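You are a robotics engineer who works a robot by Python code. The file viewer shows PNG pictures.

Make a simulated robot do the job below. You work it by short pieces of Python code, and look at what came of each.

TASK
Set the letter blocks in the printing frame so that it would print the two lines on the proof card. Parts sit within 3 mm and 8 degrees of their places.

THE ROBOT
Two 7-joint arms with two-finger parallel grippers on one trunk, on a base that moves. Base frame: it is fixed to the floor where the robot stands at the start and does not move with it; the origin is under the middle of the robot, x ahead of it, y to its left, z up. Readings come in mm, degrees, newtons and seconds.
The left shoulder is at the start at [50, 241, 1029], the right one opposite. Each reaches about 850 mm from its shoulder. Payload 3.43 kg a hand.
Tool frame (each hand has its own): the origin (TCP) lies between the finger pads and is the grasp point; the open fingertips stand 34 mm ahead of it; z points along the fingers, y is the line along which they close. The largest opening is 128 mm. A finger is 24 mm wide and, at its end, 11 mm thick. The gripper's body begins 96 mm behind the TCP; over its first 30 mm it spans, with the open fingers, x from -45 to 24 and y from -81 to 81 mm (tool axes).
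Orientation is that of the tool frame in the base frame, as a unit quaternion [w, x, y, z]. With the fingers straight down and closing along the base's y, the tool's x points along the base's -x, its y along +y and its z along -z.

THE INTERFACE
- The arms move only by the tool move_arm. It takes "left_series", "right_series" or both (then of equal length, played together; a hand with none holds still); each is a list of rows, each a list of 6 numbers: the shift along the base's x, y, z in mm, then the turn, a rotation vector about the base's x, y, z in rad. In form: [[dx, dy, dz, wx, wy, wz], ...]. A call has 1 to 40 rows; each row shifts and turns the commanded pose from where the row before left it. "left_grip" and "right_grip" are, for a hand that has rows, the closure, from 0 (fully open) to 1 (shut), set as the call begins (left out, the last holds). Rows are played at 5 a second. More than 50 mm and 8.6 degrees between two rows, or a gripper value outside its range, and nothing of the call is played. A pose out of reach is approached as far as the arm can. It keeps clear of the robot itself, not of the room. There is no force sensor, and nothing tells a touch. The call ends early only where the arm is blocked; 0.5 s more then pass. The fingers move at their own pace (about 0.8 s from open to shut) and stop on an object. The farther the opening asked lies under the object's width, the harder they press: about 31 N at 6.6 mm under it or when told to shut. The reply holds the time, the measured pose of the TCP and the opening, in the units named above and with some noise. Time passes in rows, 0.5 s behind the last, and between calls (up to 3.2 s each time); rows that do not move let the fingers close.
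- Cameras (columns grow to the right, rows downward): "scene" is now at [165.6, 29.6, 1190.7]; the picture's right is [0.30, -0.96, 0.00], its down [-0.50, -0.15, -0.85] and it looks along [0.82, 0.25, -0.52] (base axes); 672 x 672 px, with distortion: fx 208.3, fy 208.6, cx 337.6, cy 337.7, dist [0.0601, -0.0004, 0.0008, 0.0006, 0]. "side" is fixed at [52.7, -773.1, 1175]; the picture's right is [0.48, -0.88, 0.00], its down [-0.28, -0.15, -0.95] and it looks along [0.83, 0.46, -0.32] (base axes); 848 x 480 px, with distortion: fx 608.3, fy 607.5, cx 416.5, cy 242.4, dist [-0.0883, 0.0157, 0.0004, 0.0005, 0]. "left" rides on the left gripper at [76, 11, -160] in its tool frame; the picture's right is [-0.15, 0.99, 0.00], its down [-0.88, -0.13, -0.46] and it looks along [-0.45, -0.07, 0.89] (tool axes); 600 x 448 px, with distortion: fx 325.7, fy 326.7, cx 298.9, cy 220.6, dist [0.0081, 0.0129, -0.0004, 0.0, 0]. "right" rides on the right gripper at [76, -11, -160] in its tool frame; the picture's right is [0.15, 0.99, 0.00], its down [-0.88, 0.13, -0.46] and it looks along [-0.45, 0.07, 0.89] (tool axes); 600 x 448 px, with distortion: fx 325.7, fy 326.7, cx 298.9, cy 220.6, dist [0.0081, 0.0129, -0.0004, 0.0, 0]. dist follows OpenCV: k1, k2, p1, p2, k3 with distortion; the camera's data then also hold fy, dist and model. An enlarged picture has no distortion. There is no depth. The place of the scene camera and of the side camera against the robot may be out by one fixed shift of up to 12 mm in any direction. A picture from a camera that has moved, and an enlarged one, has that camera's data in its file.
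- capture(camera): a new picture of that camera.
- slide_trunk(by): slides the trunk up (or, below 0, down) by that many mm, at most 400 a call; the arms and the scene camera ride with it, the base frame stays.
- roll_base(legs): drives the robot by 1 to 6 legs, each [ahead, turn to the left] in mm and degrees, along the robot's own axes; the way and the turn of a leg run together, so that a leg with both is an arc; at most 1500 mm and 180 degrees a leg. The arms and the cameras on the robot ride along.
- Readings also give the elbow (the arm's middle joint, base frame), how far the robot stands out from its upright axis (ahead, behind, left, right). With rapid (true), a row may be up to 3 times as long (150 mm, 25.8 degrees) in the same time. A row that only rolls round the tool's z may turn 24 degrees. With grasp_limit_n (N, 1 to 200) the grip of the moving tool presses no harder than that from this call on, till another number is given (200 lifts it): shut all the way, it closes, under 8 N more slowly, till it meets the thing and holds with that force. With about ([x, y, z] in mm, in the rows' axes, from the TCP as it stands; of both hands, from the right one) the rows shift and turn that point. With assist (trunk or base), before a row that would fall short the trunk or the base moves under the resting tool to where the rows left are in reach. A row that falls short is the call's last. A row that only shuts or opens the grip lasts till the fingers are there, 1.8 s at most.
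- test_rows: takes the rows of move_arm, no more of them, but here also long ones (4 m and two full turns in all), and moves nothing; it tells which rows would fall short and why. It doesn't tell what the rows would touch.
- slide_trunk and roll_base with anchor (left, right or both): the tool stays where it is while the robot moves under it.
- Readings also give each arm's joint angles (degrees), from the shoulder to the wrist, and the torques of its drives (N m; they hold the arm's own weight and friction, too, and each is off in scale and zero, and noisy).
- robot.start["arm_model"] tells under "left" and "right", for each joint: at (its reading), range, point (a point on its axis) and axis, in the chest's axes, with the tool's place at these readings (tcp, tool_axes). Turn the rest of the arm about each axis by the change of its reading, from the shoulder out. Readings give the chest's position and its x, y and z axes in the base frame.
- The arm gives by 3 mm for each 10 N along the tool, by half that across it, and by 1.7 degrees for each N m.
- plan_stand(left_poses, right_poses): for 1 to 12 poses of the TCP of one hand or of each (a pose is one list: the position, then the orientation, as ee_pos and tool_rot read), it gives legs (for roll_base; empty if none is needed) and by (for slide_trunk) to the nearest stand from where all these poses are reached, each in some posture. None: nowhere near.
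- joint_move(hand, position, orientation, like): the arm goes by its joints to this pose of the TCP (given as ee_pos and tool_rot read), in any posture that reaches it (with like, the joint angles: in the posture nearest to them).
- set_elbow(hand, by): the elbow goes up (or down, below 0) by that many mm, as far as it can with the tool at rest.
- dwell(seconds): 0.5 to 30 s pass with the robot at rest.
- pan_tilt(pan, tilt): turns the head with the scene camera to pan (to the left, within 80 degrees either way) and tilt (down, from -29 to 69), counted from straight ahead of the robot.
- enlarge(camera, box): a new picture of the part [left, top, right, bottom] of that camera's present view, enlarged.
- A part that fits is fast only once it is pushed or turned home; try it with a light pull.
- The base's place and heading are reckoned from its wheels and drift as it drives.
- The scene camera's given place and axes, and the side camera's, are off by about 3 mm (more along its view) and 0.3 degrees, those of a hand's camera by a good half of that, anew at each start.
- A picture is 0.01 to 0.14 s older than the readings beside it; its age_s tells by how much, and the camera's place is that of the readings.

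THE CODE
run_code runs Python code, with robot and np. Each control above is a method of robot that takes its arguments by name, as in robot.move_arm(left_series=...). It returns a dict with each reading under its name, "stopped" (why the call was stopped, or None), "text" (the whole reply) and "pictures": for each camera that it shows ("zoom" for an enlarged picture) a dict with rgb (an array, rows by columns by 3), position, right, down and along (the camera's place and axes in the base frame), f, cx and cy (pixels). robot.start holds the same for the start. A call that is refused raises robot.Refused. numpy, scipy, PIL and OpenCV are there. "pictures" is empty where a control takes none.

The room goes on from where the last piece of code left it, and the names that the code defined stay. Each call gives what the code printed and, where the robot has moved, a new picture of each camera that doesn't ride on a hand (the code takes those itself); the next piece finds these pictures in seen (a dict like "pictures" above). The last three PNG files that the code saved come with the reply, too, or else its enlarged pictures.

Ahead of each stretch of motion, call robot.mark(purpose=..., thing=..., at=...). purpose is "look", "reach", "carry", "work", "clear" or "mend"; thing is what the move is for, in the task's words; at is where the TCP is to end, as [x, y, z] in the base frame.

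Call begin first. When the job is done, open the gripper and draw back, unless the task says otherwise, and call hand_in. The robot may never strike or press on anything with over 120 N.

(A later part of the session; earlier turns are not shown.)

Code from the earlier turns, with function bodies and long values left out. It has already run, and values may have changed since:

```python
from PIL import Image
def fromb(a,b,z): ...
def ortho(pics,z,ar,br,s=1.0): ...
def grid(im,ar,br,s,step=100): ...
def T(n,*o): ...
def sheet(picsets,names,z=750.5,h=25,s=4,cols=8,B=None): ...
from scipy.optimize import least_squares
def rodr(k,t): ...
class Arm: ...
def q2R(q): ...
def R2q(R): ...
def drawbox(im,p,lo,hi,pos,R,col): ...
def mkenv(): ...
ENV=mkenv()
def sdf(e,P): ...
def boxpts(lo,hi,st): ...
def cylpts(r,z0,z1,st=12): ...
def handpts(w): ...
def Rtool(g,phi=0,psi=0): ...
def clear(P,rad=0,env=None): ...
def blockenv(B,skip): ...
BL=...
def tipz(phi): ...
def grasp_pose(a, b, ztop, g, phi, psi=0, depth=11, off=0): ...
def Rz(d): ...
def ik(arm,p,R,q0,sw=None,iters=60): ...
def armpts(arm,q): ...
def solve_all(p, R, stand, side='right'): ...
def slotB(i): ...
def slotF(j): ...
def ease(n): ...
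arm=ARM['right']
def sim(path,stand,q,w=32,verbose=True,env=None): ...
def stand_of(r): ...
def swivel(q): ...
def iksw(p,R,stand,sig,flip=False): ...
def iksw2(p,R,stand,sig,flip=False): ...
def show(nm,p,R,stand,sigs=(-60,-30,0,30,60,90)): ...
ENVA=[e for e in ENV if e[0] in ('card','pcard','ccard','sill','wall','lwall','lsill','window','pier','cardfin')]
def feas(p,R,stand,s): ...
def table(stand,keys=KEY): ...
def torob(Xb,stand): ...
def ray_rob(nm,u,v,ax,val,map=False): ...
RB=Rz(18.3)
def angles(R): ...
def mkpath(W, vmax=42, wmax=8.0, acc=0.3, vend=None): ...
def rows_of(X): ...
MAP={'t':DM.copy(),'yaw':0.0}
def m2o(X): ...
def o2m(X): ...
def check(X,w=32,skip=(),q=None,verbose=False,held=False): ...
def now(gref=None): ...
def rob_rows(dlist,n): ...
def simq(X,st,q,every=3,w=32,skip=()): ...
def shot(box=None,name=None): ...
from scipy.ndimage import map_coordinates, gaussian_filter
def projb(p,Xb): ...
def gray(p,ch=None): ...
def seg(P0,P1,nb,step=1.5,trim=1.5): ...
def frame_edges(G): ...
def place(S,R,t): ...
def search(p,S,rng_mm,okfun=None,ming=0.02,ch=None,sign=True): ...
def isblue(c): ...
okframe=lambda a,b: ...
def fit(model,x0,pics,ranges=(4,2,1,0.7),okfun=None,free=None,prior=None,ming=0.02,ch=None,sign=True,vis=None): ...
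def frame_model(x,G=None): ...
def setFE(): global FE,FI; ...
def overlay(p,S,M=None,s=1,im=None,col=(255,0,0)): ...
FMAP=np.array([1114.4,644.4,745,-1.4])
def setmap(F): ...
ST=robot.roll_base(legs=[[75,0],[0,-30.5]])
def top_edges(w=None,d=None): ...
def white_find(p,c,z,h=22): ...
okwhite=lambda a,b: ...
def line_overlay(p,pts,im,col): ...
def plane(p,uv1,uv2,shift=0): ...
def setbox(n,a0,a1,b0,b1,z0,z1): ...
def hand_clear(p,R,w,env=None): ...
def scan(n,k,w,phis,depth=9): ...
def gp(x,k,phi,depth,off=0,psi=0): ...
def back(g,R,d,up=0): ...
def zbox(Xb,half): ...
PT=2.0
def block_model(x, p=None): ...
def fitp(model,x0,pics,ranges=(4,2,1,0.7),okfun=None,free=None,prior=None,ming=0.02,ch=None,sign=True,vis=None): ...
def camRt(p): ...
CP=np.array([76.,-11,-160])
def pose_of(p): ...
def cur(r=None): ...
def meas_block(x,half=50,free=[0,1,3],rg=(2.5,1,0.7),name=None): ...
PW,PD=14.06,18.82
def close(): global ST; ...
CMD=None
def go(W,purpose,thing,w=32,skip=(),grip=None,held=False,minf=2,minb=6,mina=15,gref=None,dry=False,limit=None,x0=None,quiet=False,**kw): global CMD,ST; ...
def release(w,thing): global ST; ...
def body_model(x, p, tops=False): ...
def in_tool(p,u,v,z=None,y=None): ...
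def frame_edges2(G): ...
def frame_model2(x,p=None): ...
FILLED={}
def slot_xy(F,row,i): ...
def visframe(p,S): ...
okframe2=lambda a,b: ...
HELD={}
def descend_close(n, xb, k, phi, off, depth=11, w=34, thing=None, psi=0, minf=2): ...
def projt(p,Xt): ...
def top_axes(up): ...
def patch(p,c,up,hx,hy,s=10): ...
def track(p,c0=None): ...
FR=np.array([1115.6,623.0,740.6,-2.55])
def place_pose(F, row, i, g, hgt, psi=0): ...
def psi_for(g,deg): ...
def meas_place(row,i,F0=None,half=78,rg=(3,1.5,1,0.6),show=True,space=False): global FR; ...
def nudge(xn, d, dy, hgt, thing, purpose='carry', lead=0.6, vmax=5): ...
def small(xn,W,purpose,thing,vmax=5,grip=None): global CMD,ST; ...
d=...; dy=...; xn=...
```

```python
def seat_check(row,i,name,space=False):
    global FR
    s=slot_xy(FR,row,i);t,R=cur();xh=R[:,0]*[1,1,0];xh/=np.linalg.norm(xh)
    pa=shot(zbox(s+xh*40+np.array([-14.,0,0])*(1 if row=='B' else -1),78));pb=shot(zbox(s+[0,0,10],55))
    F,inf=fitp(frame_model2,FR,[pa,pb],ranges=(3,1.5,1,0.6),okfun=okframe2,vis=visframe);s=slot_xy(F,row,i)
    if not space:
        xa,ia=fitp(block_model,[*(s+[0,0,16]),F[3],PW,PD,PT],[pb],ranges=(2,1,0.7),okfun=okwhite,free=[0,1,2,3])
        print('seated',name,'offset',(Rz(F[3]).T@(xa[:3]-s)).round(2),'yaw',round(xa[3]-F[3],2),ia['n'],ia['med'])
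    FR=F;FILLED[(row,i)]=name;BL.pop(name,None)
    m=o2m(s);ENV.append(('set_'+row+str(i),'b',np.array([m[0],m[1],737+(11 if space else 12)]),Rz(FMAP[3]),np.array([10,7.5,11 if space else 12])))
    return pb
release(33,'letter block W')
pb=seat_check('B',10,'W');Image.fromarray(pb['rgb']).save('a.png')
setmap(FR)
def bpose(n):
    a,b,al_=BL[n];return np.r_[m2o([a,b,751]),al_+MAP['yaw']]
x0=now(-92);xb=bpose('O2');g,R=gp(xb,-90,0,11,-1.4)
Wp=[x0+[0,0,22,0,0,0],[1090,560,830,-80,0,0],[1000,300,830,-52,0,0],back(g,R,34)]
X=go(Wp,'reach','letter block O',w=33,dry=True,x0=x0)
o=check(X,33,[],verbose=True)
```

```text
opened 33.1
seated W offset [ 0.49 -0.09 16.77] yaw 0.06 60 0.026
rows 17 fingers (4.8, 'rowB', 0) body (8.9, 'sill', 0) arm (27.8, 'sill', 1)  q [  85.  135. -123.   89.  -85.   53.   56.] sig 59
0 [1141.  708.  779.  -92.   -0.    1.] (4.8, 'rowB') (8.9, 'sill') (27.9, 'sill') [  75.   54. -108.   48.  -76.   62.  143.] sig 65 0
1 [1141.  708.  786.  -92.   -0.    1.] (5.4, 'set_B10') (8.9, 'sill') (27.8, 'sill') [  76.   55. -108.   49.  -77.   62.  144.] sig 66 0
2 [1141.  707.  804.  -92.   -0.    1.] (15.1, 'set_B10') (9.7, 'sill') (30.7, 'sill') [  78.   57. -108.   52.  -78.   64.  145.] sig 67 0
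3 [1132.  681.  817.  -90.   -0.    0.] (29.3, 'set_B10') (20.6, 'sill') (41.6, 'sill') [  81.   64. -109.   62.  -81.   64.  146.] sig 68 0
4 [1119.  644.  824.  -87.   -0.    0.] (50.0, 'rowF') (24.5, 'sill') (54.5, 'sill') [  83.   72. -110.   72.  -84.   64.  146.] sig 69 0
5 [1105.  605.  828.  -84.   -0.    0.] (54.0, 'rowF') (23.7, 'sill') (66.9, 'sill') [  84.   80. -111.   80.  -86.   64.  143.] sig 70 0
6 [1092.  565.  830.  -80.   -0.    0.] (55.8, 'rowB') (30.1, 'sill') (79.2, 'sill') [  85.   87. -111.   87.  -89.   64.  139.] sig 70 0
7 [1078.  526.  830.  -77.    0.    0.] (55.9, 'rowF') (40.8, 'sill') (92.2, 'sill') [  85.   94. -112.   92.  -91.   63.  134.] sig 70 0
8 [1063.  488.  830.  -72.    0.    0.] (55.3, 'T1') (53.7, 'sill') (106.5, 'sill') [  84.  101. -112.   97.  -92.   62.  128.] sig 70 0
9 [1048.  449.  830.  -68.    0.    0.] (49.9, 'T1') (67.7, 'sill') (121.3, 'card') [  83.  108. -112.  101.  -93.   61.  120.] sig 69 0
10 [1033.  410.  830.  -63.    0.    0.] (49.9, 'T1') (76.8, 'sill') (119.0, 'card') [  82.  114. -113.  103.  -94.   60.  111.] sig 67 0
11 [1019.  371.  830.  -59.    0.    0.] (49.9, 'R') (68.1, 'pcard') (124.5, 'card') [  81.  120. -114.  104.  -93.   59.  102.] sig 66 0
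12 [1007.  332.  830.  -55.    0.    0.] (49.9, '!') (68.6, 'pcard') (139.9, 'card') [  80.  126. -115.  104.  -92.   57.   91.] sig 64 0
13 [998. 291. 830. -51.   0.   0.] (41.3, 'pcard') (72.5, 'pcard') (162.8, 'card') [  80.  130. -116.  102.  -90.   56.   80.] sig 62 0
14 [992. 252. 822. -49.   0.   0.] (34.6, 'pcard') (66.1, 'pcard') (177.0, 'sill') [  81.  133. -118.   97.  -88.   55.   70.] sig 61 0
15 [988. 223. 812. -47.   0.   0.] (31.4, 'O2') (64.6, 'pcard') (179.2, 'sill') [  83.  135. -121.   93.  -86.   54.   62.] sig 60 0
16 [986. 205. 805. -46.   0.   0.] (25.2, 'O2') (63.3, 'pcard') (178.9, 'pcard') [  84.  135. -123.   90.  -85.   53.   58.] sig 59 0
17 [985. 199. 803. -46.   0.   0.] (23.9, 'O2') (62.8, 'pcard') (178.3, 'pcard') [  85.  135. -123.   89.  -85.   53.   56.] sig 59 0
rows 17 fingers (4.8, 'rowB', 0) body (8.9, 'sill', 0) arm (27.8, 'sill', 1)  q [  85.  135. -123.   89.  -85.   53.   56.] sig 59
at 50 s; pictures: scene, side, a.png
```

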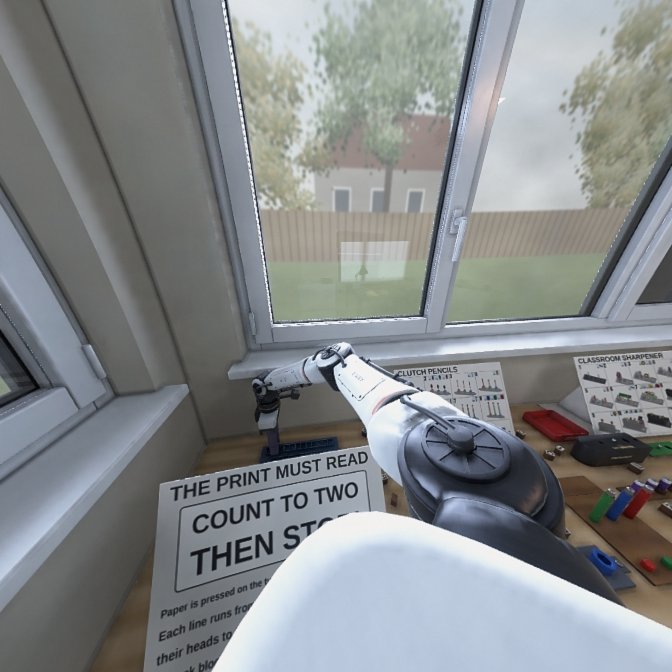

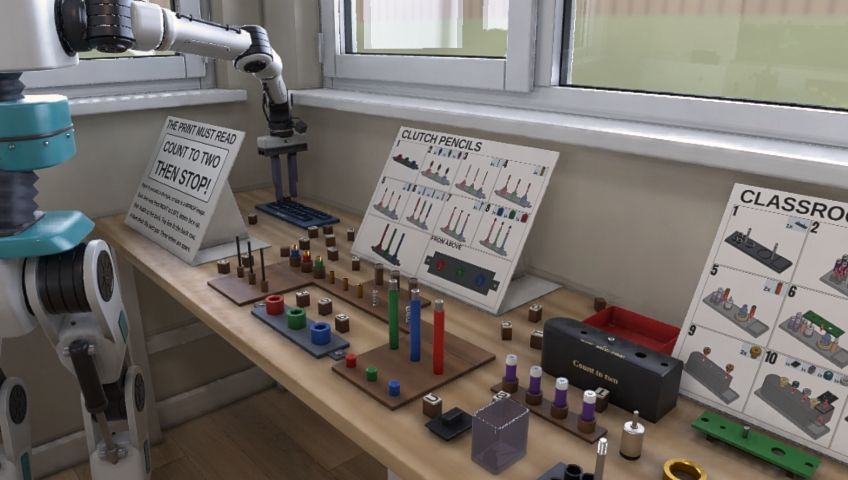

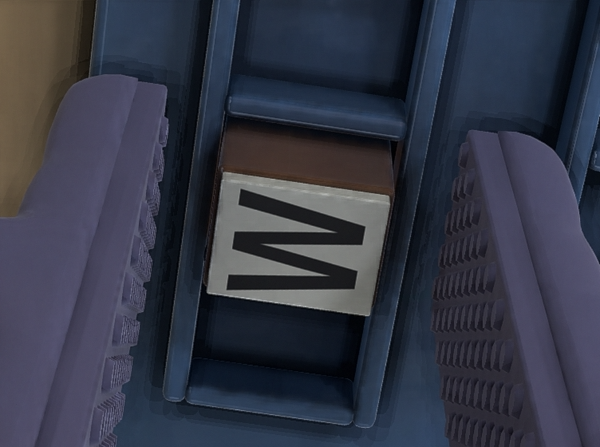

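```python
def find_block(n,half=55):
    xb=bpose(n);p=shot(zbox(xb[:3],half));f=white_find(p,xb,xb[2],h=24)
    if f is None: Image.fromarray(shot()['rgb']).save('a.png'); raise Exception('block not found')
    al_=(f[2]-xb[3]+90)%180-90+xb[3]
    xa,ia=fitp(block_model,[f[0],f[1],xb[2],al_,PW,PD,PT],[p],ranges=(1.5,1,0.7),okfun=okwhite,free=[0,1,3])
    xa,ia=fitp(block_model,xa,[p],ranges=(1,0.7),okfun=okwhite,free=[0,1,2,3])
    print('found',n,xa[:4].round(2),'vs map',(xa[:4]-xb).round(1),ia['n'],ia['med'])
    assert ia['n']>40 and ia['med']<0.05 and abs(xa[2]-xb[2])<5
    BL[n]=(*o2m(xa[:3])[:2].round(1),round(xa[3]-MAP['yaw'],1))
    return xa[:4],p
def descend_close(n,xb,k,phi,off,depth=11,w=33,thing=None,psi=0,minf=2,minb=6):
    thing=thing or 'letter block '+n[0]
    g,R=gp(xb,k,phi,depth,off,psi)
    go([g],'reach',thing,w=w,skip=[n],vmax=18,acc=0.5,minf=minf,minb=minb)
    t,R2=cur();pred=t+R2@(R.T@(xb[:3]-g[:3]))
    xa,ia,h=meas_block(np.r_[pred,xb[3]],free=[0,1,2,3]);t,R2=pose_of(h)
    ok=ia['n']>35 and ia['med']<0.06 and np.linalg.norm(xa[:3]-pred)<3
    ims=[overlay(h,block_model(xa,h),ia['M'][0],1)[:447]]
    if ok:
        close();p0=R2.T@(xa[:3]-t);hc=shot(zbox(xa[:3],50));tc,Rc=pose_of(hc)
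        HELD.update(n=n,p0=p0,p=p0*[1,0,1]+[0,-0.5,0],pref=p0,ref=h,up=Rtool(0,phi).T@np.array([0,0,1.]),k=k,phi=phi,H=24.,pic=hc,thing=thing)
        HELD['up']=Rtool(0,angles(Rc)[1]).T@np.array([0,0,1.])
        HELD['p'],q_=track(hc);print('held at',HELD['p'].round(2),q_);ims.append(hc['rgb'][:447])
    else: print('NOT CLOSED')
    Image.fromarray(np.hstack(ims)).save('a.png');return ok
X=go(Wp,'reach','letter block O',w=33,x0=x0)
xb,p=find_block('O2')
descend_close('O2',xb,-90,0,-1.4)
```

```text
rows 17 fingers (4.8, 'rowB', 0) body (8.9, 'sill', 0) arm (27.8, 'sill', 1)  q [  85.  135. -123.   89.  -85.   53.   56.] sig 59
t 53.5 err [-1.37 -0.64  0.35 -0.23  0.04 -0.25] vsCMD [-1.3  1.9  1.  -0.3  0.1 -0.1] w 33.1 q [  84.  135. -124.   89.  -84.   53.   56.] sig 58  
found O2 [985.07 197.89 747.72  45.79] vs map [-0.9 -0.2  1.6  1.8] 60 0.005
rows 4 fingers (15.5, 'pcard', 4) body (48.0, 'pcard', 4) arm (162.6, 'pcard', 4)  q [  89.  133. -130.   85.  -85.   49.   53.] sig 57
t 54.6 err [ 0.82  1.62  0.46 -0.07  0.11  0.33] vsCMD [-0.5  3.5  1.5 -0.4  0.2  0.2] w 33.1 q [  89.  133. -130.   85.  -84.   49.   53.] sig 56  
block [984.19 198.8  747.81  45.94  14.06  18.82   2.  ] 60 0.022 in tool [ 0.72  1.83 23.36]
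closed, width 19.3
held at [ 1.56 -0.56 23.36] 0.07
at 55 s; pictures: scene, side, a.png
```

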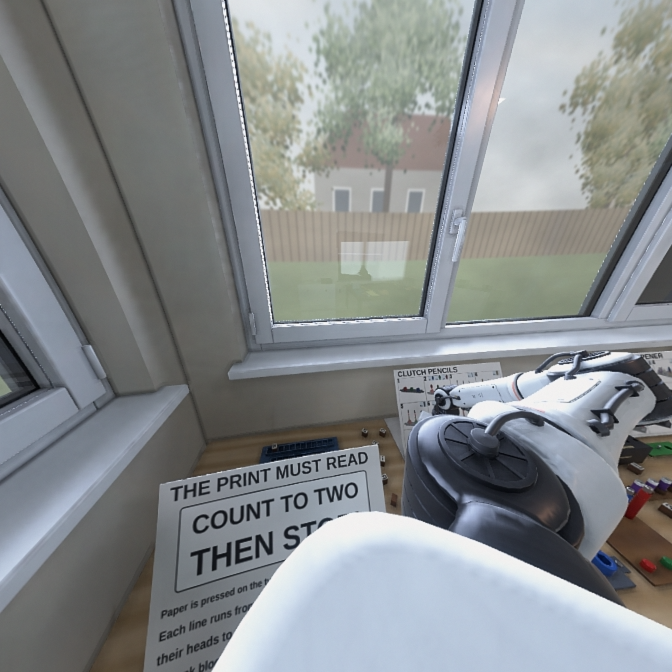

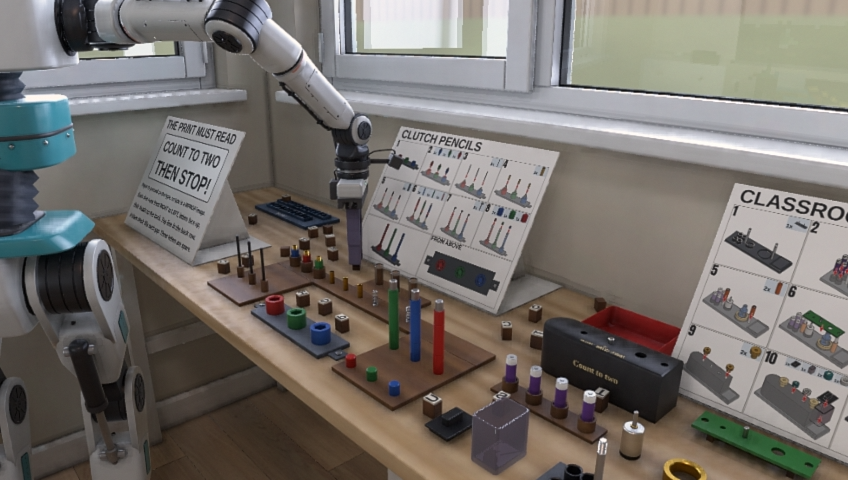

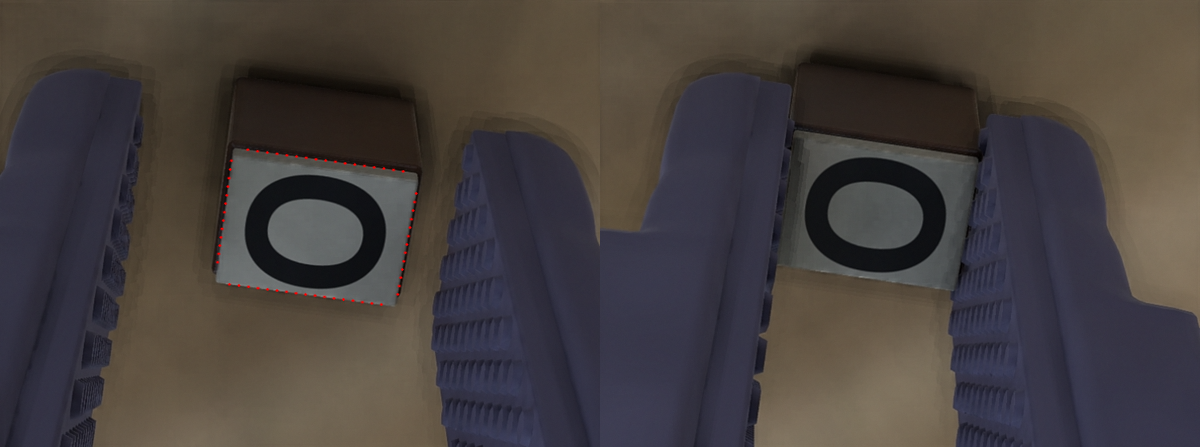

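```python
def track(p,c0=None):
    up=HELD['up'];ex,ey=top_axes(up);hx,hy=(5.9,7.6) if HELD['k']%180 else (7.6,5.9)
    hp=lambda im: gaussian_filter(im,1)-gaussian_filter(im,8)
    A=hp(patch(HELD['ref'],HELD['pref'],up,hx,hy));c=np.array(HELD['p'] if c0 is None else c0,float);vw=(c-CP)/np.linalg.norm(c-CP)
    P=lambda v: c+v[0]*ex+v[1]*ey+v[3]*vw
    def f(v): return (hp(patch(p,P(v),up,hx,hy))*v[2]-A)[3:-3,3:-3].ravel()
    best=min([(np.sum(f([dx,dy,1,0])**2),dx,dy) for dx in (-1.6,-0.8,0,0.8,1.6) for dy in (-0.6,0,0.6)])
    o=np.array([5,5,0,50.]);s=least_squares(lambda v:f(v-o),np.array([best[1],best[2],1,0])+o,diff_step=0.01)
    return P(s.x-o), round(float(np.sqrt(np.mean(s.fun**2))/A.std()),2)
def foot_edge(p,pin):
    # offset (mm, toward the camera side) of the visible foot edge from where an upright block would have it
    up=HELD['up'];ex,ey=top_axes(up);hx,hy=(7.5,10) if HELD['k']%180 else (10,7.5)
    sg=1 if (CP-pin)@ex>0 else -1
    c=pin-HELD['H']*up+sg*hx*ex;o=np.arange(-2.5,2.51,0.05);V=[]
    for y in np.linspace(-hy*0.6,hy*0.6,15):
        uv=projt(p,c+y*ey+o[:,None]*ex);V.append(np.stack([map_coordinates(gaussian_filter(p['rgb'][...,k].astype(np.float32),0.7),[uv[:,1],uv[:,0]],order=1) for k in range(3)],1))
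    V=np.log(np.mean(V,0)+12);D=np.linalg.norm(V[4:]-V[:-4],axis=1);j=D.argmax();return round(float(o[2:-2][j]),2),round(float(D[j]),2)
pin,q_=track(HELD['pic']);print(pin.round(2),q_,foot_edge(HELD['pic'],pin),foot_edge(HELD['ref'],HELD['pref']))
HELD['p']=pin
def carry(row,i,g,via,hgt=6,psi=0,w=20,dry=False,lift=22,x0=None,**kw):
    x0=now(via[0][3]) if x0 is None else x0
    gP=place_pose(FR,row,i,g,hgt,psi)
    dv=np.array(via[-1][:2])-gP[:2];dv=dv/np.linalg.norm(dv)
    Wp=([x0+[0,0,lift,0,0,0]] if lift else [])+via+[gP+[dv[0]*7,dv[1]*7,19,0,0,0],gP]
    X=go(Wp,'carry',HELD['thing'],w=w,skip=[HELD['n']],held=True,x0=x0,vend=0.15,dry=True)
    o=check(X[2:-3],w,[HELD['n']],held=True)
    if dry: return X
    assert o[3][0]>3,'held block clearance'
    return go(Wp,'carry',HELD['thing'],w=w,skip=[HELD['n']],held=True,x0=x0,vend=0.15,**kw)
g=FR[3]-90
X=carry('B',11,g,[[1005,300,828,-52,0,0],[1095,580,828,-82,0,0]],psi=psi_for(g,1),dry=True)
```

```text
[ 1.67 -0.58 23.09] 0.08 (-0.55, 0.25) (-0.2, 0.27)
rows 20 fingers (3.3, 'set_B10', 20) body (10.6, 'sill', 20) arm (30.4, 'sill', 20) ('held', (0.7, 'set_B10', 18)) q [  75.   51. -105.   45.  -78.   64.  145.] sig 68
rows 15 fingers (24.7, 'set_B10', 15) body (17.0, 'sill', 15) arm (38.2, 'sill', 15) ('held', (10.5, 'set_B10', 15)) q [  79.   56. -106.   53.  -80.   66.  148.] sig 70
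at 55 s; pictures: none, as the robot has not moved
```

```python
def carry(row,i,g,via,hgt=6,psi=0,w=20,dry=False,lift=22,x0=None,**kw):
    x0=now(via[0][3]) if x0 is None else x0
    gP=place_pose(FR,row,i,g,hgt,psi)
    dv=np.array(via[-1][:2])-gP[:2];dv=dv/np.linalg.norm(dv)
    Wp=([x0+[0,0,lift,0,0,0]] if lift else [])+via+[gP+[dv[0]*16,dv[1]*16,25,0,0,0],gP+[0,0,16,0,0,0],gP]
    X=go(Wp,'carry',HELD['thing'],w=w,skip=[HELD['n']],held=True,x0=x0,vend=0.07,dry=True)
    o=check(X[2:-4],w,[HELD['n']],held=True)
    if dry: return X
    assert o[3][0]>1.5,'held block clearance'
    return go(Wp,'carry',HELD['thing'],w=w,skip=[HELD['n']],held=True,x0=x0,vend=0.07,**kw)
def meas_place(row,i,F0=None,half=78,rg=(3,1.5,1,0.6),show=True):
    global FR
    F0=FR if F0 is None else F0
    s=slot_xy(F0,row,i);t,R=cur()
    c=t+R@HELD['p'];xh=R[:,0]*[1,1,0];xh/=np.linalg.norm(xh)
    other=np.array([-14.,0,0])*(1 if row=='B' else -1)
    pa=shot(zbox(s+xh*40+other,half));pb=shot(zbox((c+s)/2+xh*3,50));ps=[pa,pb,shot(zbox(s-xh*25+other*1.5,half))]
    F,inf=fitp(frame_model2,F0,ps,ranges=rg,okfun=okframe2,vis=visframe)
    t,R=pose_of(pb)
    pin,q_=track(pb) if HELD.get('ref') is not None else track_space(pb)
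    sl=pin-HELD['p'];HELD['p']=pin;fe=foot_edge(pb,pin)
    foot=t+R@(pin-HELD['H']*HELD['up']);d=Rz(F[3]).T@(foot-slot_xy(F,row,i));an=angles(R)
    if d[2]>1 and fe[1]>0.1 and abs(fe[0]-HELD.get('fe0',-0.2))<1.5: HELD['fc']=fe[0]-HELD.get('fe0',-0.2)
    d=d+Rz(F[3]).T@(xh*HELD.get('fc',0))
    dy=(an[0]-F[3]+45)%90-45
    print('frame',F.round(2),inf['n'],inf['med'],'| in hand',pin.round(2),'slip',sl.round(2),q_,'foot',fe,'| foot-pocket',d.round(2),'yaw',round(dy,2),'tilt',an[1:].round(2))
    FR=F.copy()
    if show:
        i1=overlay(pa,frame_model2(F,pa)[inf['M'][0][2]],None,1)[:447];i2=overlay(pb,frame_model2(F,pb)[inf['M'][1][2]],None,1)
        Image.fromarray(np.hstack([i1,i2[:447]])).save('a.png')
    return d,dy,np.r_[t,an],inf
X=carry('B',11,g,[[1005,300,828,-52,0,0],[1095,580,828,-82,0,0]],psi=psi_for(g,1))
d,dy,xn,inf=meas_place('B',11)
```

```text
rows 24 fingers (3.3, 'set_B10', 24) body (10.6, 'sill', 23) arm (30.4, 'sill', 24) ('held', (3.2, 'set_B10', 22)) q [  75.   51. -105.   45.  -78.   64.  145.] sig 69
rows 18 fingers (23.8, 'set_B10', 18) body (14.6, 'sill', 18) arm (36.0, 'sill', 18) ('held', (9.7, 'set_B10', 18)) q [  78.   54. -105.   50.  -80.   66.  147.] sig 70
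rows 24 fingers (3.3, 'set_B10', 24) body (10.6, 'sill', 23) arm (30.4, 'sill', 24) ('held', (3.2, 'set_B10', 22)) q [  75.   51. -105.   45.  -78.   64.  145.] sig 69
t 60.5 err [ 0.29 -1.25 -1.32  0.45 -0.01  0.11] vsCMD [-0.2  2.2  0.3  0.1  0.2  0.3] w 19.3 q [  74.   52. -104.   46.  -80.   64.  144.] sig 69  
frame [1116.85  624.24  740.24   -2.4 ] 142 0.03 | in hand [ 1.7  -0.58 23.05] slip [ 0.03  0.   -0.04] 0.08 foot (-0.3, 1.84) | foot-pocket [ 0.23 -1.09  4.63] yaw 0.46 tilt [-0.01  1.11]
at 61 s; pictures: scene, side, a.png
```

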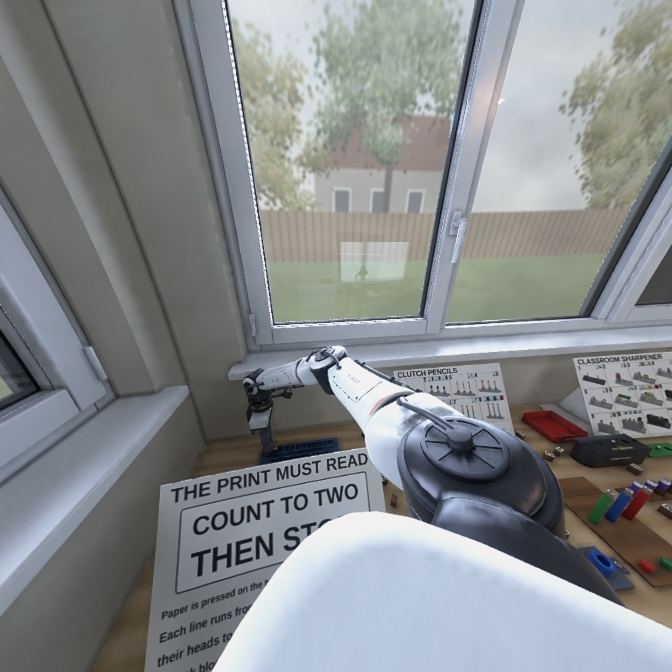

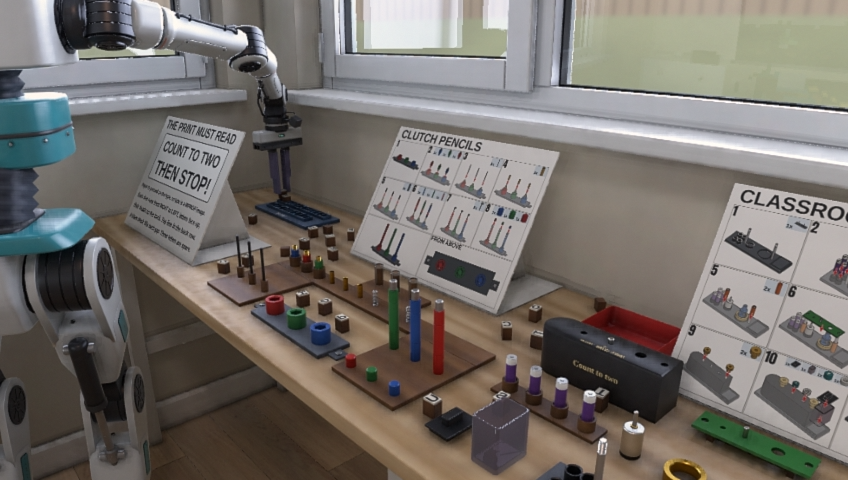

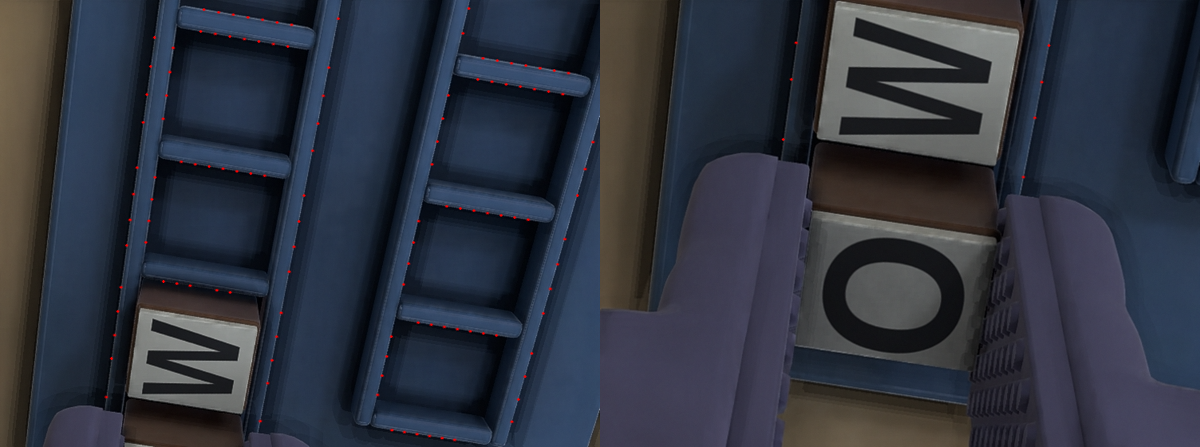

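```python
def meas_place(row,i,F0=None,half=78,rg=(3,1.5,1,0.6),show=True):
    global FR
    F0=FR if F0 is None else F0
    s=slot_xy(F0,row,i);t,R=cur()
    c=t+R@HELD['p'];xh=R[:,0]*[1,1,0];xh/=np.linalg.norm(xh)
    other=np.array([-14.,0,0])*(1 if row=='B' else -1)
    pa=shot(zbox(s+xh*40+other,half));pb=shot(zbox((c+s)/2+xh*3,50));ps=[pa,pb,shot(zbox(s-xh*25+other*1.5,half))]
    F,inf=fitp(frame_model2,F0,ps,ranges=rg,okfun=okframe2,vis=visframe)
    t,R=pose_of(pb)
    pin,q_=track(pb) if HELD.get('ref') is not None else track_space(pb)
    sl=pin-HELD['p'];HELD['p']=pin;fe=foot_edge(pb,pin)
    foot=t+R@(pin-HELD['H']*HELD['up']);d=Rz(F[3]).T@(foot-slot_xy(F,row,i));an=angles(R)
    nb=(row,i+(1 if xh[1]>0 else -1)) in FILLED
    if not nb and d[2]>1 and fe[1]>0.1 and abs(fe[0]-HELD.get('fe0',-0.2))<1.5: HELD['fc']=fe[0]-HELD.get('fe0',-0.2)
    d=d+Rz(F[3]).T@(xh*HELD.get('fc',0))
    dy=(an[0]-F[3]+45)%90-45
    print('frame',F.round(2),inf['n'],inf['med'],'| hand',pin.round(2),'slip',sl.round(2),q_,'foot',fe,'| OFF',d.round(2),'yaw',round(dy,2),'tilt',an[1:].round(2))
    FR=F.copy();inf['slip']=np.linalg.norm(sl);inf['q']=q_
    if show:
        i1=overlay(pa,frame_model2(F,pa)[inf['M'][0][2]],None,1)[:447];i2=overlay(pb,frame_model2(F,pb)[inf['M'][1][2]],None,1)
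        Image.fromarray(np.hstack([i1,i2[:447]])).save('a.png')
    return d,dy,np.r_[t,an],inf
def insert(row,i,state=None,wopen=33,space=False):
    d,dy,xn,inf=state or meas_place(row,i);th=HELD['thing']
    for it in range(5):
        assert inf['n']>60 and inf['med']<0.08 and inf['q']<0.35 and np.abs(d[:2]).max()<4,'measurement'
        if np.abs(d[:2]).max()<0.42 and d[2]<3.2 and abs(dy)<0.8: break
        nudge(xn,d,dy if abs(dy)>0.4 else 0,min(d[2],1.7) if d[2]>1.2 else 1.5,th,lead=0.6 if d[2]>3 else 1.0)
        d,dy,xn,inf=meas_place(row,i)
    else: raise Exception('not aligned')
    nudge(xn,d*[0.7,0.7,1],0,-2.8,th,lead=0.25,vmax=3)
    d,dy,xn,inf=meas_place(row,i)
    if not (d[2]<-1.4 and inf['slip']<0.5): print('NOT IN');return False
    nudge(xn,d*[0.5,0.5,1],0,-7.9,th,lead=0.5,vmax=3)
    d,dy,xn,inf=meas_place(row,i,show=False)
    if not (d[2]<-6.3 and inf['slip']<1): print('NOT SEATED');return False
    release(wopen,th)
    pb=seat_check(row,i,HELD['n'],space);Image.fromarray(pb['rgb']).save('a.png');setmap(FR);return True
HELD['fc']=-0.3
insert('B',11)
```

```text
frame [1116.86  624.24  740.25   -2.4 ] 141 0.032 | hand [ 1.7  -0.58 23.04] slip [ 0.   -0.   -0.01] 0.08 foot (-0.3, 1.85) | OFF [ 0.22 -0.89  4.63] yaw 0.46 tilt [-0.01  1.11]
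frame [1117.09  625.43  741.22   -2.38] 138 0.029 | hand [ 1.64 -0.59 23.09] slip [-0.06 -0.01  0.04] 0.09 foot (-0.45, 1.73) | OFF [-0.58  0.02  1.51] yaw -0.02 tilt [-0.02  1.14]
frame [1115.65  623.65  739.26   -2.46] 133 0.031 | hand [ 1.62 -0.58 23.23] slip [-0.02  0.01  0.14] 0.08 foot (-0.65, 1.74) | OFF [ 0.64 -0.21  1.55] yaw -0.07 tilt [-0.15  1.14]
frame [1116.15  624.86  740.56   -2.41] 140 0.035 | hand [ 1.7  -0.58 23.04] slip [ 0.08  0.   -0.19] 0.08 foot (-0.45, 1.71) | OFF [-0.61 -0.01  1.58] yaw -0.02 tilt [-0.03  1.22]
frame [1116.82  624.2   740.01   -2.48] 141 0.032 | hand [ 1.69 -0.58 23.03] slip [-0.   -0.   -0.01] 0.08 foot (-0.65, 1.73) | OFF [ 0.49 -0.22  1.66] yaw -0.07 tilt [-0.02  1.2 ]
frame [1116.84  624.14  740.07   -2.48] 139 0.034 | hand [ 1.69 -0.58 23.02] slip [-0.   -0.   -0.02] 0.08 foot (-0.65, 1.72) | OFF [ 0.32 -0.16  1.59] yaw -0.03 tilt [-0.04  1.21]
Traceback (most recent call last):
  File "code66", line 41, in <module>
    insert('B',11)
    ~~~~~~^^^^^^^^
  File "code66", line 31, in insert
    else: raise Exception('not aligned')
          ^^^^^^^^^^^^^^^^^^^^^^^^^^^^^^
Exception: not aligned
at 63 s; pictures: scene, side, a.png
```

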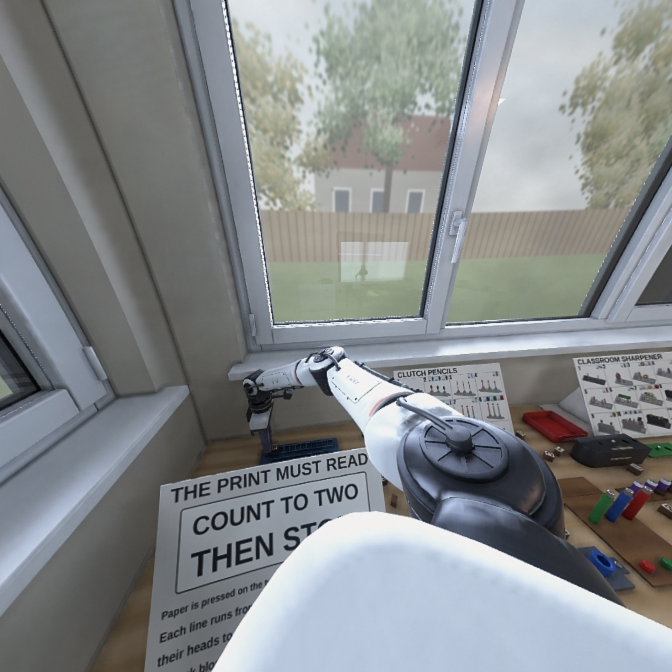

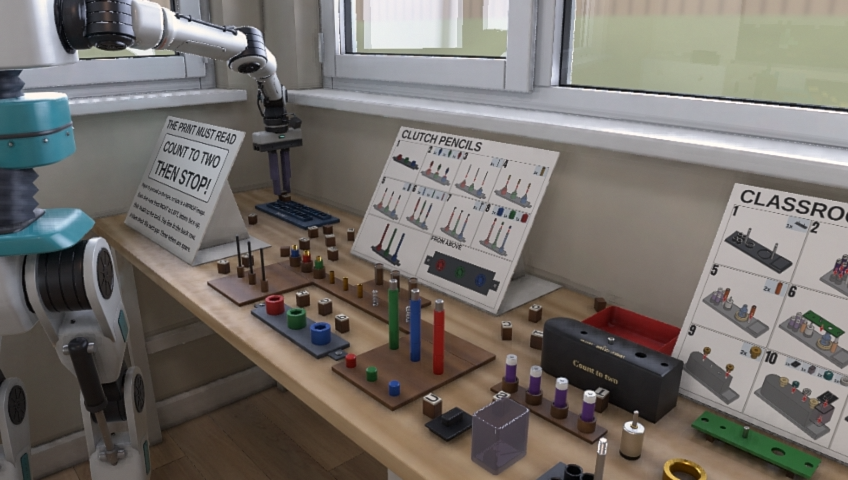

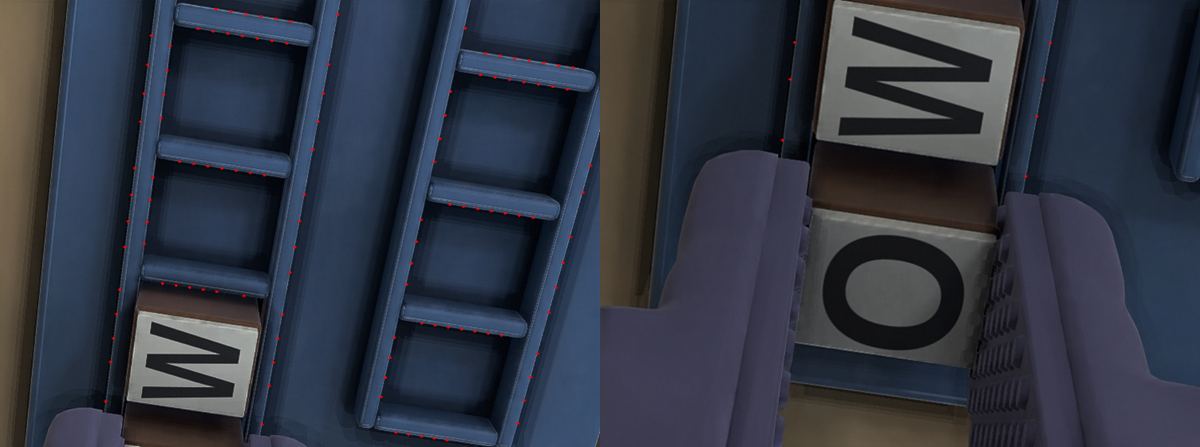

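```python
def damp(d):
    e=d.copy();e[:2]=np.sign(d[:2])*np.maximum(np.abs(d[:2])-0.25,0.45*np.abs(d[:2]));return e
def insert(row,i,state=None,wopen=33,space=False):
    d,dy,xn,inf=state or meas_place(row,i);th=HELD['thing']
    for it in range(5):
        assert inf['n']>60 and inf['med']<0.08 and inf['q']<0.35 and np.abs(d[:2]).max()<4,'measurement'
        if np.abs(d[:2]).max()<(0.62 if it else 0.5) and d[2]<4.5 and abs(dy)<0.9: break
        assert it<4,'not aligned'
        nudge(xn,damp(d),dy if abs(dy)>0.5 else 0,min(d[2],1.7) if d[2]>1.2 else 1.5,th,lead=0.6 if d[2]>3 else 1.0)
        d,dy,xn,inf=meas_place(row,i)
    nudge(xn,damp(d),0,-2.8,th,lead=0.2,vmax=3)
    d,dy,xn,inf=meas_place(row,i)
    if not (d[2]<-1.4 and inf['slip']<0.5): print('NOT IN');return False
    nudge(xn,d*[0.4,0.4,1],0,-7.9,th,lead=0.5,vmax=3)
    d,dy,xn,inf=meas_place(row,i,show=False)
    if not (d[2]<-6.3 and inf['slip']<1): print('NOT SEATED');return False
    release(wopen,th)
    pb=seat_check(row,i,HELD['n'],space);Image.fromarray(pb['rgb']).save('a.png');setmap(FR);return True
insert('B',11)
```

```text
frame [1116.84  624.14  740.07   -2.48] 139 0.035 | hand [ 1.69 -0.58 23.01] slip [ 0.  0. -0.] 0.08 foot (-0.65, 1.72) | OFF [ 0.32 -0.16  1.59] yaw -0.03 tilt [-0.04  1.21]
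frame [1117.09  624.65  740.06   -2.45] 134 0.034 | hand [ 1.62 -0.58 23.22] slip [-0.07  0.    0.21] 0.08 foot (-2.05, 1.74) | OFF [ 0.49 -0.02 -3.04] yaw -0.04 tilt [-0.08  1.  ]
frame [1116.73  624.55  740.32   -2.45] 124 0.027 | hand [ 1.63 -0.58 23.22] slip [ 0.  0. -0.] 0.08 foot (-0.05, 0.39) | OFF [ 0.83  0.18 -7.33] yaw -0.02 tilt [-0.18  1.14]
opened 33.3
seated O2 offset [ 0.57  0.14 16.62] yaw -0.35 60 0.013
at 65 s; pictures: scene, side, a.png
```

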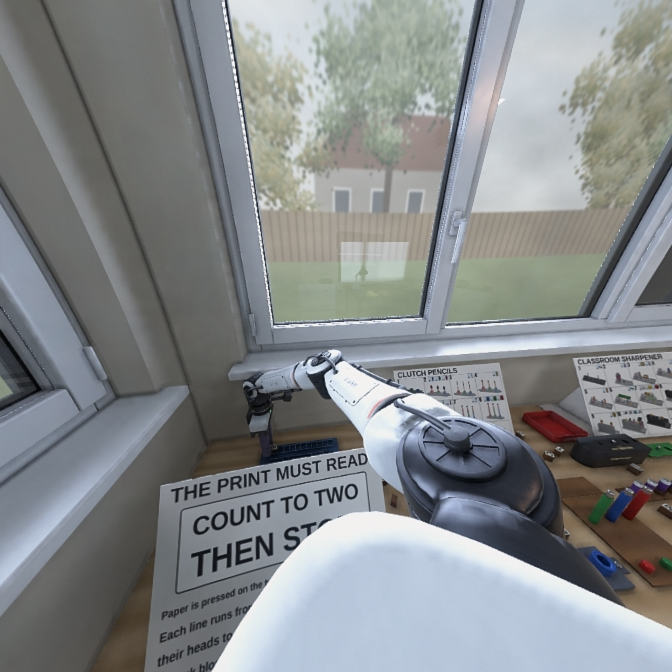

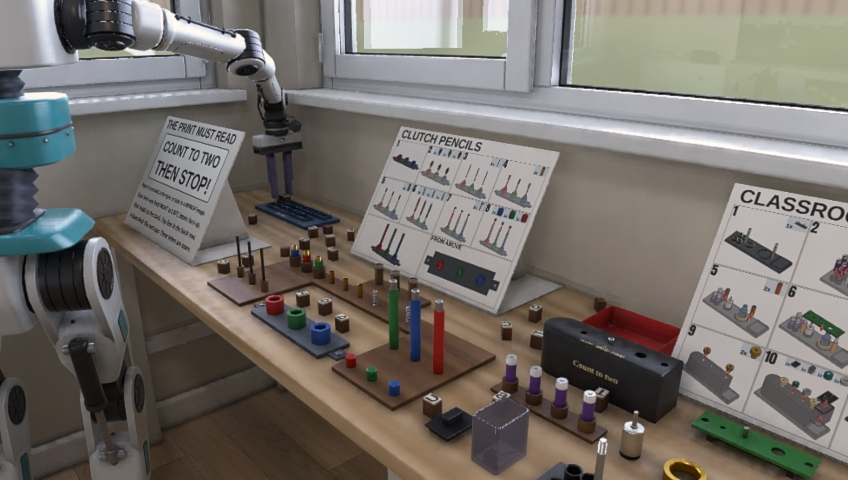

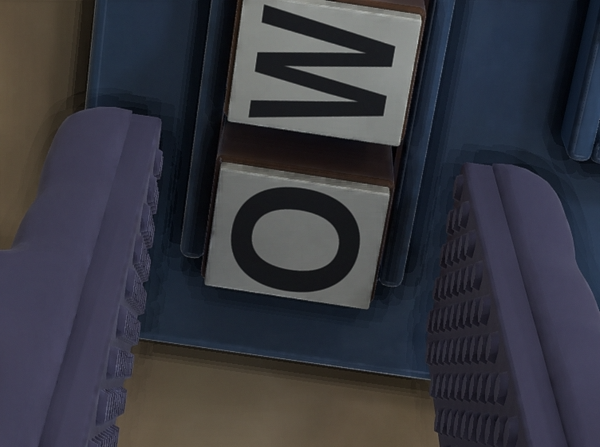

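```python
def to_hover(n,k,phi,off,via,w=33,dry=False,lift=22,hov=34,verbose=False,gref=None,thing=None,psi=0,**kw):
    xb=bpose(n);g,R=gp(xb,k,phi,11,off,psi);x0=now(via[0][3] if via else g[3]) if gref is None else now(gref)
    if via: g[3]=(g[3]-via[-1][3]+180)%360-180+via[-1][3]
    Wp=([x0+[0,0,lift,0,0,0]] if lift else [])+via+[back(g,R,hov)]
    if dry:
        X=go(Wp+[g],'reach','',w=w,dry=True,x0=x0,skip=[n])
        if verbose: check(X[::2],w,[n],verbose=True)
        return X
    return go(Wp,'reach',thing or 'letter block '+n[0],w=w,x0=x0,**kw)
X=to_hover('T5',-90,0,4.6,[[1080,742,818,-97,0,0]],dry=True,verbose=True)
```

```text
rows 9 fingers (5.4, 'set_B10', 0) body (10.4, 'sill', 0) arm (-51.0, 'card', 9)  q [  26.   41.  -23.   79. -135.   93.  171.] sig 129
0 [1142.  732.  780.  -92.   -0.    1.] (5.4, 'set_B10') (10.4, 'sill') (29.8, 'sill') [  72.   50. -103.   43.  -79.   63.  143.] sig 69 0
1 [1142.  732.  801.  -92.   -0.    1.] (12.6, 'set_B10') (10.6, 'sill') (31.3, 'sill') [  75.   52. -104.   47.  -80.   65.  145.] sig 70 0
2 [1086.  741.  818.  -97.   -0.    0.] (33.8, 'set_B11') (45.3, 'sill') (79.9, 'sill') [  80.   58. -106.   67.  -85.   65.  164.] sig 72 0
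3 [1015.  753.  810. -101.    0.    0.] (49.2, 'frame') (47.2, 'card') (90.3, 'card') [  76.   60. -101.   82.  -94.   66.  171.] sig 76 0
4 [1005.  755.  774. -102.    0.    0.] (31.6, 'frame') (51.3, 'cardfin') (48.0, 'card') [  48.   56.  -65.   80. -110.   75.  171.] sig 95 0
rows 4 fingers (5.4, 'set_B10', 0) body (10.4, 'sill', 0) arm (29.8, 'sill', 0)  q [  48.   56.  -65.   80. -110.   75.  171.] sig 95
at 65 s; pictures: none, as the robot has not moved
```

```python
def check(X,w=32,skip=(),q=None,verbose=False,held=False):
    env=ENV+blockenv(BL,skip); Rm=Rz(MAP['yaw']); st=stand_of(ST); Rb=Rz(st[2]); o=np.array([st[0],st[1],st[3]])
    q=np.array(ST['right_joint angles']) if q is None else q; res=[];mm=(999,0);m6=999;em=0
    for i,x in enumerate(X):
        R=Rtool(*x[3:]); f,bd=hand_clear(o2m(x[:3]),Rm.T@R,w,env)
        q,e1,e2=ik(arm,Rb.T@(x[:3]-o),Rb.T@R,q); P,rad=armpts(arm,q); c=clear(o2m(P[:-3]@Rb.T+o),rad[:-3],ENVA)
        hb=clear(o2m(boxpts((-9,-11,20),(9,11,48),6)@R.T+x[:3]),0,env) if held else (99,None)
        res.append((f,bd,c,hb));m=np.minimum(q-arm.rng[:,0],arm.rng[:,1]-q);mm=min(mm,(round(m.min()),int(m.argmin())+1));m6=min(m6,abs(q[5]));em=max(em,e1)
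        if verbose: print(i,x.round(),f,bd,c,q.round(),'sig',round(swivel(q)),round(e1))
    out=[min([(r[k][0],r[k][1],i) for i,r in enumerate(res)],key=lambda v:v[0]) for k in range(4)]+[mm,m6,em,q]
    if not QUIET: print('rows',len(X)-1,'fing',out[0],'body',out[1],'arm',out[2],('held',out[3]) if held else '','jmargin',mm,'minJ6',round(m6),'q',q.round(),'sig',round(swivel(q)))
    return out
QUIET=False
def go(W,purpose,thing,w=32,skip=(),grip=None,held=False,minf=2,minb=6,mina=15,minj=4,gref=None,dry=False,limit=None,x0=None,**kw):
    global ST,CMD
    x0=now(W[0][3] if gref is None else gref) if x0 is None else x0
    X=mkpath([x0]+[list(v) for v in W],**kw)
    if dry=='silent': return X
    o=check(X,w,skip,held=held)
    if dry: return X
    assert o[0][0]>=minf and o[1][0]>=minb and o[2][0]>=mina and o[4][0]>=minj and o[5]>8 and o[6]<2,'clearance'
    rows=rows_of(X); assert len(rows)<=40
    robot.mark(purpose=purpose,thing=thing,at=[float(v) for v in (RB.T@X[-1,:3]).round(1)])
    a={} if grip is None else {'right_grip':float(np.clip(1-grip/128,0,1))}
    if limit: a['grasp_limit_n']=limit
    ST=robot.move_arm(right_series=rows,**a)
    CMD=CMD+X[-1]-X[0]
    xn=now(X[-1,3]);e=xn-X[-1]
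    print('  t',ST['t'],'err',e.round(1),'w',ST['right_gripper_width'],'q',np.round(ST['right_joint angles']),'sig',round(swivel(np.array(ST['right_joint angles']))),ST['stopped'] or '',[l for l in ST['text'].split('\n') if 'short' in l or 'block' in l] or '')
    assert not ST['stopped'] and np.abs(e[:3]).max()<6
    return X
def carry(row,i,g,via,hgt=5,psi=0,w=20,dry=False,lift=22,x0=None,**kw):
    x0=now(via[0][3]) if x0 is None else x0
    gP=place_pose(FR,row,i,g,hgt,psi)
    dv=np.array(via[-1][:2])-gP[:2];dv=dv/np.linalg.norm(dv)
    Wp=([x0+[0,0,lift,0,0,0]] if lift else [])+via+[gP+[dv[0]*16,dv[1]*16,26,0,0,0],gP+[0,0,17,0,0,0],gP]
    X=go(Wp,'carry',HELD['thing'],w=w,skip=[HELD['n']],held=True,x0=x0,vend=0.07,dry=True if dry else 'silent')
    o=check(X[2:-4],w,[HELD['n']],held=True)
    if dry: return X
    assert o[3][0]>1.5,'held block clearance'
    return go(Wp,'carry',HELD['thing'],w=w,skip=[HELD['n']],held=True,x0=x0,vend=0.07,**kw)
def descend_close(n,xb,k,phi,off,depth=11,w=33,thing=None,psi=0,minf=2,minb=6):
    thing=thing or 'letter block '+n[0]
    g,R=gp(xb,k,phi,depth,off,psi);g[3]=(g[3]+140)%360-140
    go([g],'reach',thing,w=w,skip=[n],vmax=18,acc=0.5,minf=minf,minb=minb)
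    t,R2=cur();pred=t+R2@(R.T@(xb[:3]-g[:3]))
    xa,ia,h=meas_block(np.r_[pred,xb[3]],free=[0,1,2,3]);t,R2=pose_of(h)
    ok=ia['n']>35 and ia['med']<0.06 and np.linalg.norm(xa[:3]-pred)<3
    ims=[overlay(h,block_model(xa,h),ia['M'][0],1)[:447]]
    if ok:
        close();p0=R2.T@(xa[:3]-t);hc=shot(zbox(xa[:3],50));tc,Rc=pose_of(hc)
        HELD.clear();HELD.update(n=n,p0=p0,p=p0*[1,0,1]+[0,-0.5,0],pref=p0,ref=h,k=k,phi=phi,H=24.,pic=hc,thing=thing)
        HELD['up']=Rtool(0,angles(Rc)[1]).T@np.array([0,0,1.])
        HELD['p'],q_=track(hc);f0=foot_edge(h,p0);f1=foot_edge(hc,HELD['p'])
        if abs(f1[0]-f0[0])<1.2 and abs(f0[0])<0.7: HELD['fc']=f1[0]-f0[0]
        print('held at',HELD['p'].round(2),q_,'foot',f0,f1);ims.append(hc['rgb'][:447])
    else: print('NOT CLOSED')
    Image.fromarray(np.hstack(ims)).save('a.png');return ok
X=to_hover('T2',-90,0,4.6,[[1085,692,816,-80,0,0]])
xb,p=find_block('T2')
descend_close('T2',xb,-90,0,4.6)
```

```text
rows 9 fing (5.4, 'set_B10', 0) body (10.4, 'sill', 0) arm (29.7, 'sill', 1)  jmargin (25, 7) minJ6 59 q [  79.   81. -111.  102. -100.   59.  142.] sig 70
  t 67.6 err [ 1.1  0.3  0.9 -0.3  0.2 -0.1] w 33.3 q [  81.   81. -112.  102.  -99.   60.  142.] sig 70  
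found T2 [992.19 633.28 748.1   31.63] vs map [-1.1  0.2  2.2 -0. ] 60 0.012
rows 4 fing (29.9, 'cardfoot', 4) body (37.9, 'card', 0) arm (59.2, 'card', 4)  jmargin (29, 7) minJ6 55 q [  77.   78. -114.   99. -100.   55.  143.] sig 66
  t 68.9 err [-1.   0.8 -1.5  0.1 -0.1  0.1] w 33.3 q [  76.   78. -113.   99. -100.   54.  143.] sig 66  
block [991.96 633.65 746.76  31.69  14.06  18.82   2.  ] 60 0.024 in tool [-3.86 -0.45 22.81]
closed, width 19.0
held at [-3.62 -0.51 22.58] 0.12 foot (1.0, 0.14) (0.85, 0.15)
at 70 s; pictures: scene, side, a.png
```

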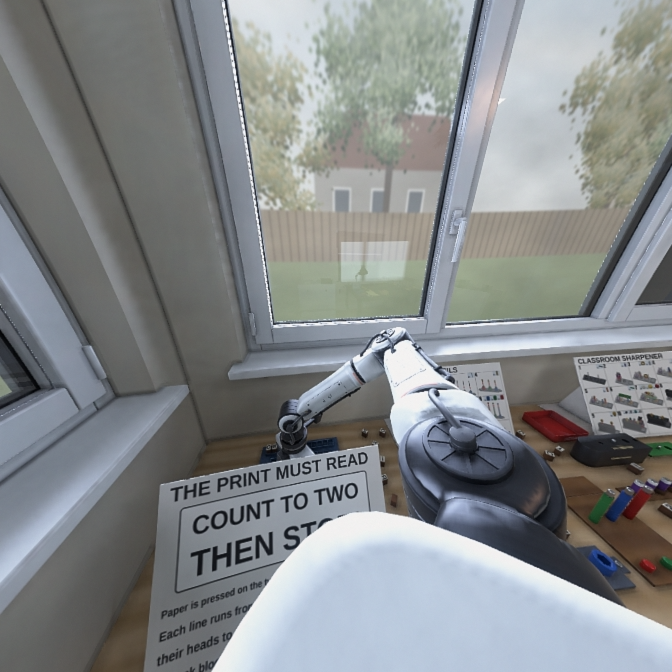

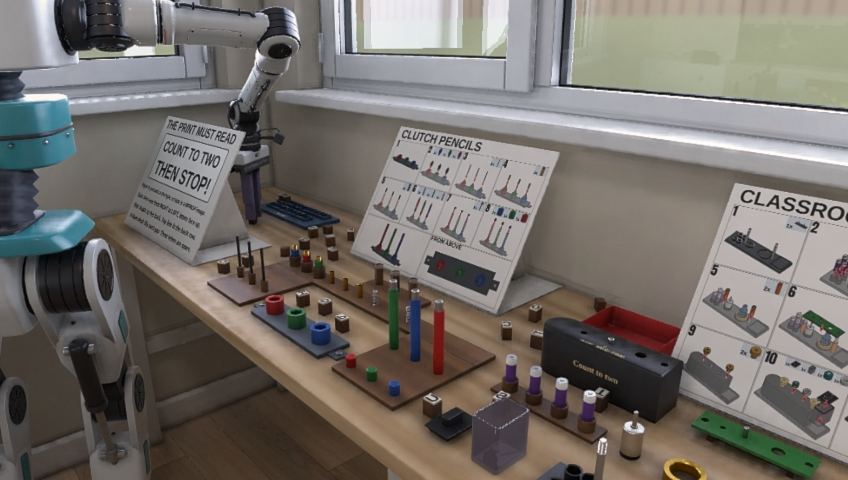

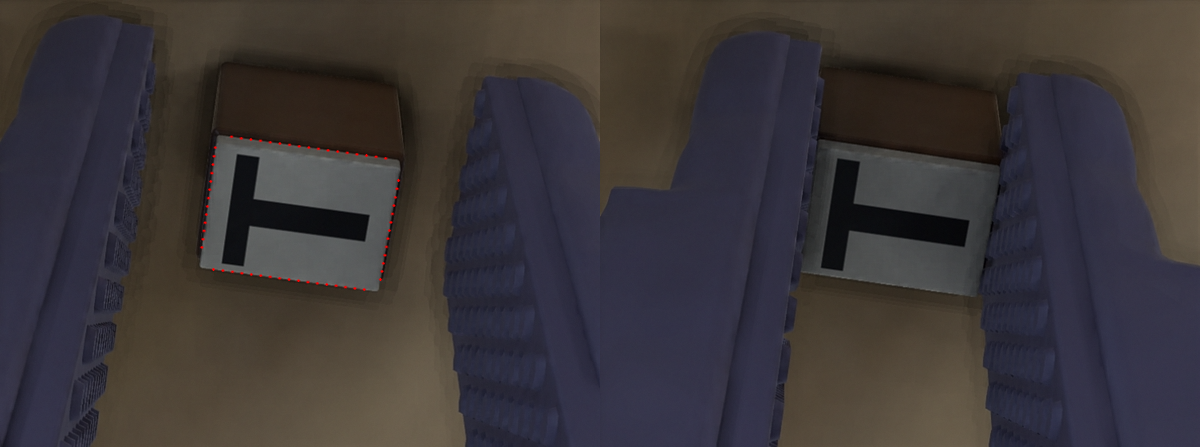

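```python
g=FR[3]-90
X=carry('B',9,g,[[1065,660,815,-76,0,0]],psi=psi_for(g,1))
insert('B',9)
```

```text
rows 9 fing (23.6, 'set_B10', 9) body (16.6, 'sill', 9) arm (37.5, 'sill', 9) ('held', (12.4, 'set_B10', 9)) jmargin (19, 7) minJ6 58 q [  79.   62. -107.   60.  -82.   64.  148.] sig 69
rows 15 fing (5.3, 'set_B10', 15) body (11.6, 'sill', 13) arm (30.4, 'sill', 15) ('held', (3.4, 'rowB', 15)) jmargin (19, 7) minJ6 55 q [  76.   60. -107.   56.  -80.   62.  146.] sig 67
  t 73.0 err [ 0.1 -2.6  0.7 -0.   0.  -0.1] w 19.0 q [  77.   60. -108.   56.  -79.   61.  146.] sig 66  
frame [1117.74  623.03  740.5    -2.44] 179 0.029 | hand [-3.54 -0.51 22.45] slip [ 0.08  0.   -0.13] 0.13 foot (-0.3, 1.36) | OFF [-1.13 -1.56  5.25] yaw -0.07 tilt [0.03 0.89]
frame [1116.68  624.59  740.51   -2.39] 172 0.032 | hand [-3.49 -0.5  22.28] slip [ 0.05  0.01 -0.17] 0.13 foot (-0.3, 1.36) | OFF [-0.03  0.26  1.62] yaw -0.08 tilt [0.1  0.86]
frame [1115.84  624.7   740.19   -2.48] 158 0.031 | hand [-3.47 -0.51 22.21] slip [ 0.03 -0.   -0.07] 0.13 foot (0.1, 1.02) | OFF [ 0.18 -0.13 -2.58] yaw -0.09 tilt [0.03 0.81]
frame [1116.58  624.38  739.76   -2.53] 157 0.029 | hand [-3.53 -0.51 22.42] slip [-0.07 -0.    0.21] 0.12 foot (-1.6, 1.06) | OFF [-0.2  -0.16 -7.15] yaw -0.08 tilt [-0.02  0.92]
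opened 33.2
seated T2 offset [-0.04 -0.13 16.89] yaw -0.62 60 0.026
at 76 s; pictures: scene, side, a.png
```

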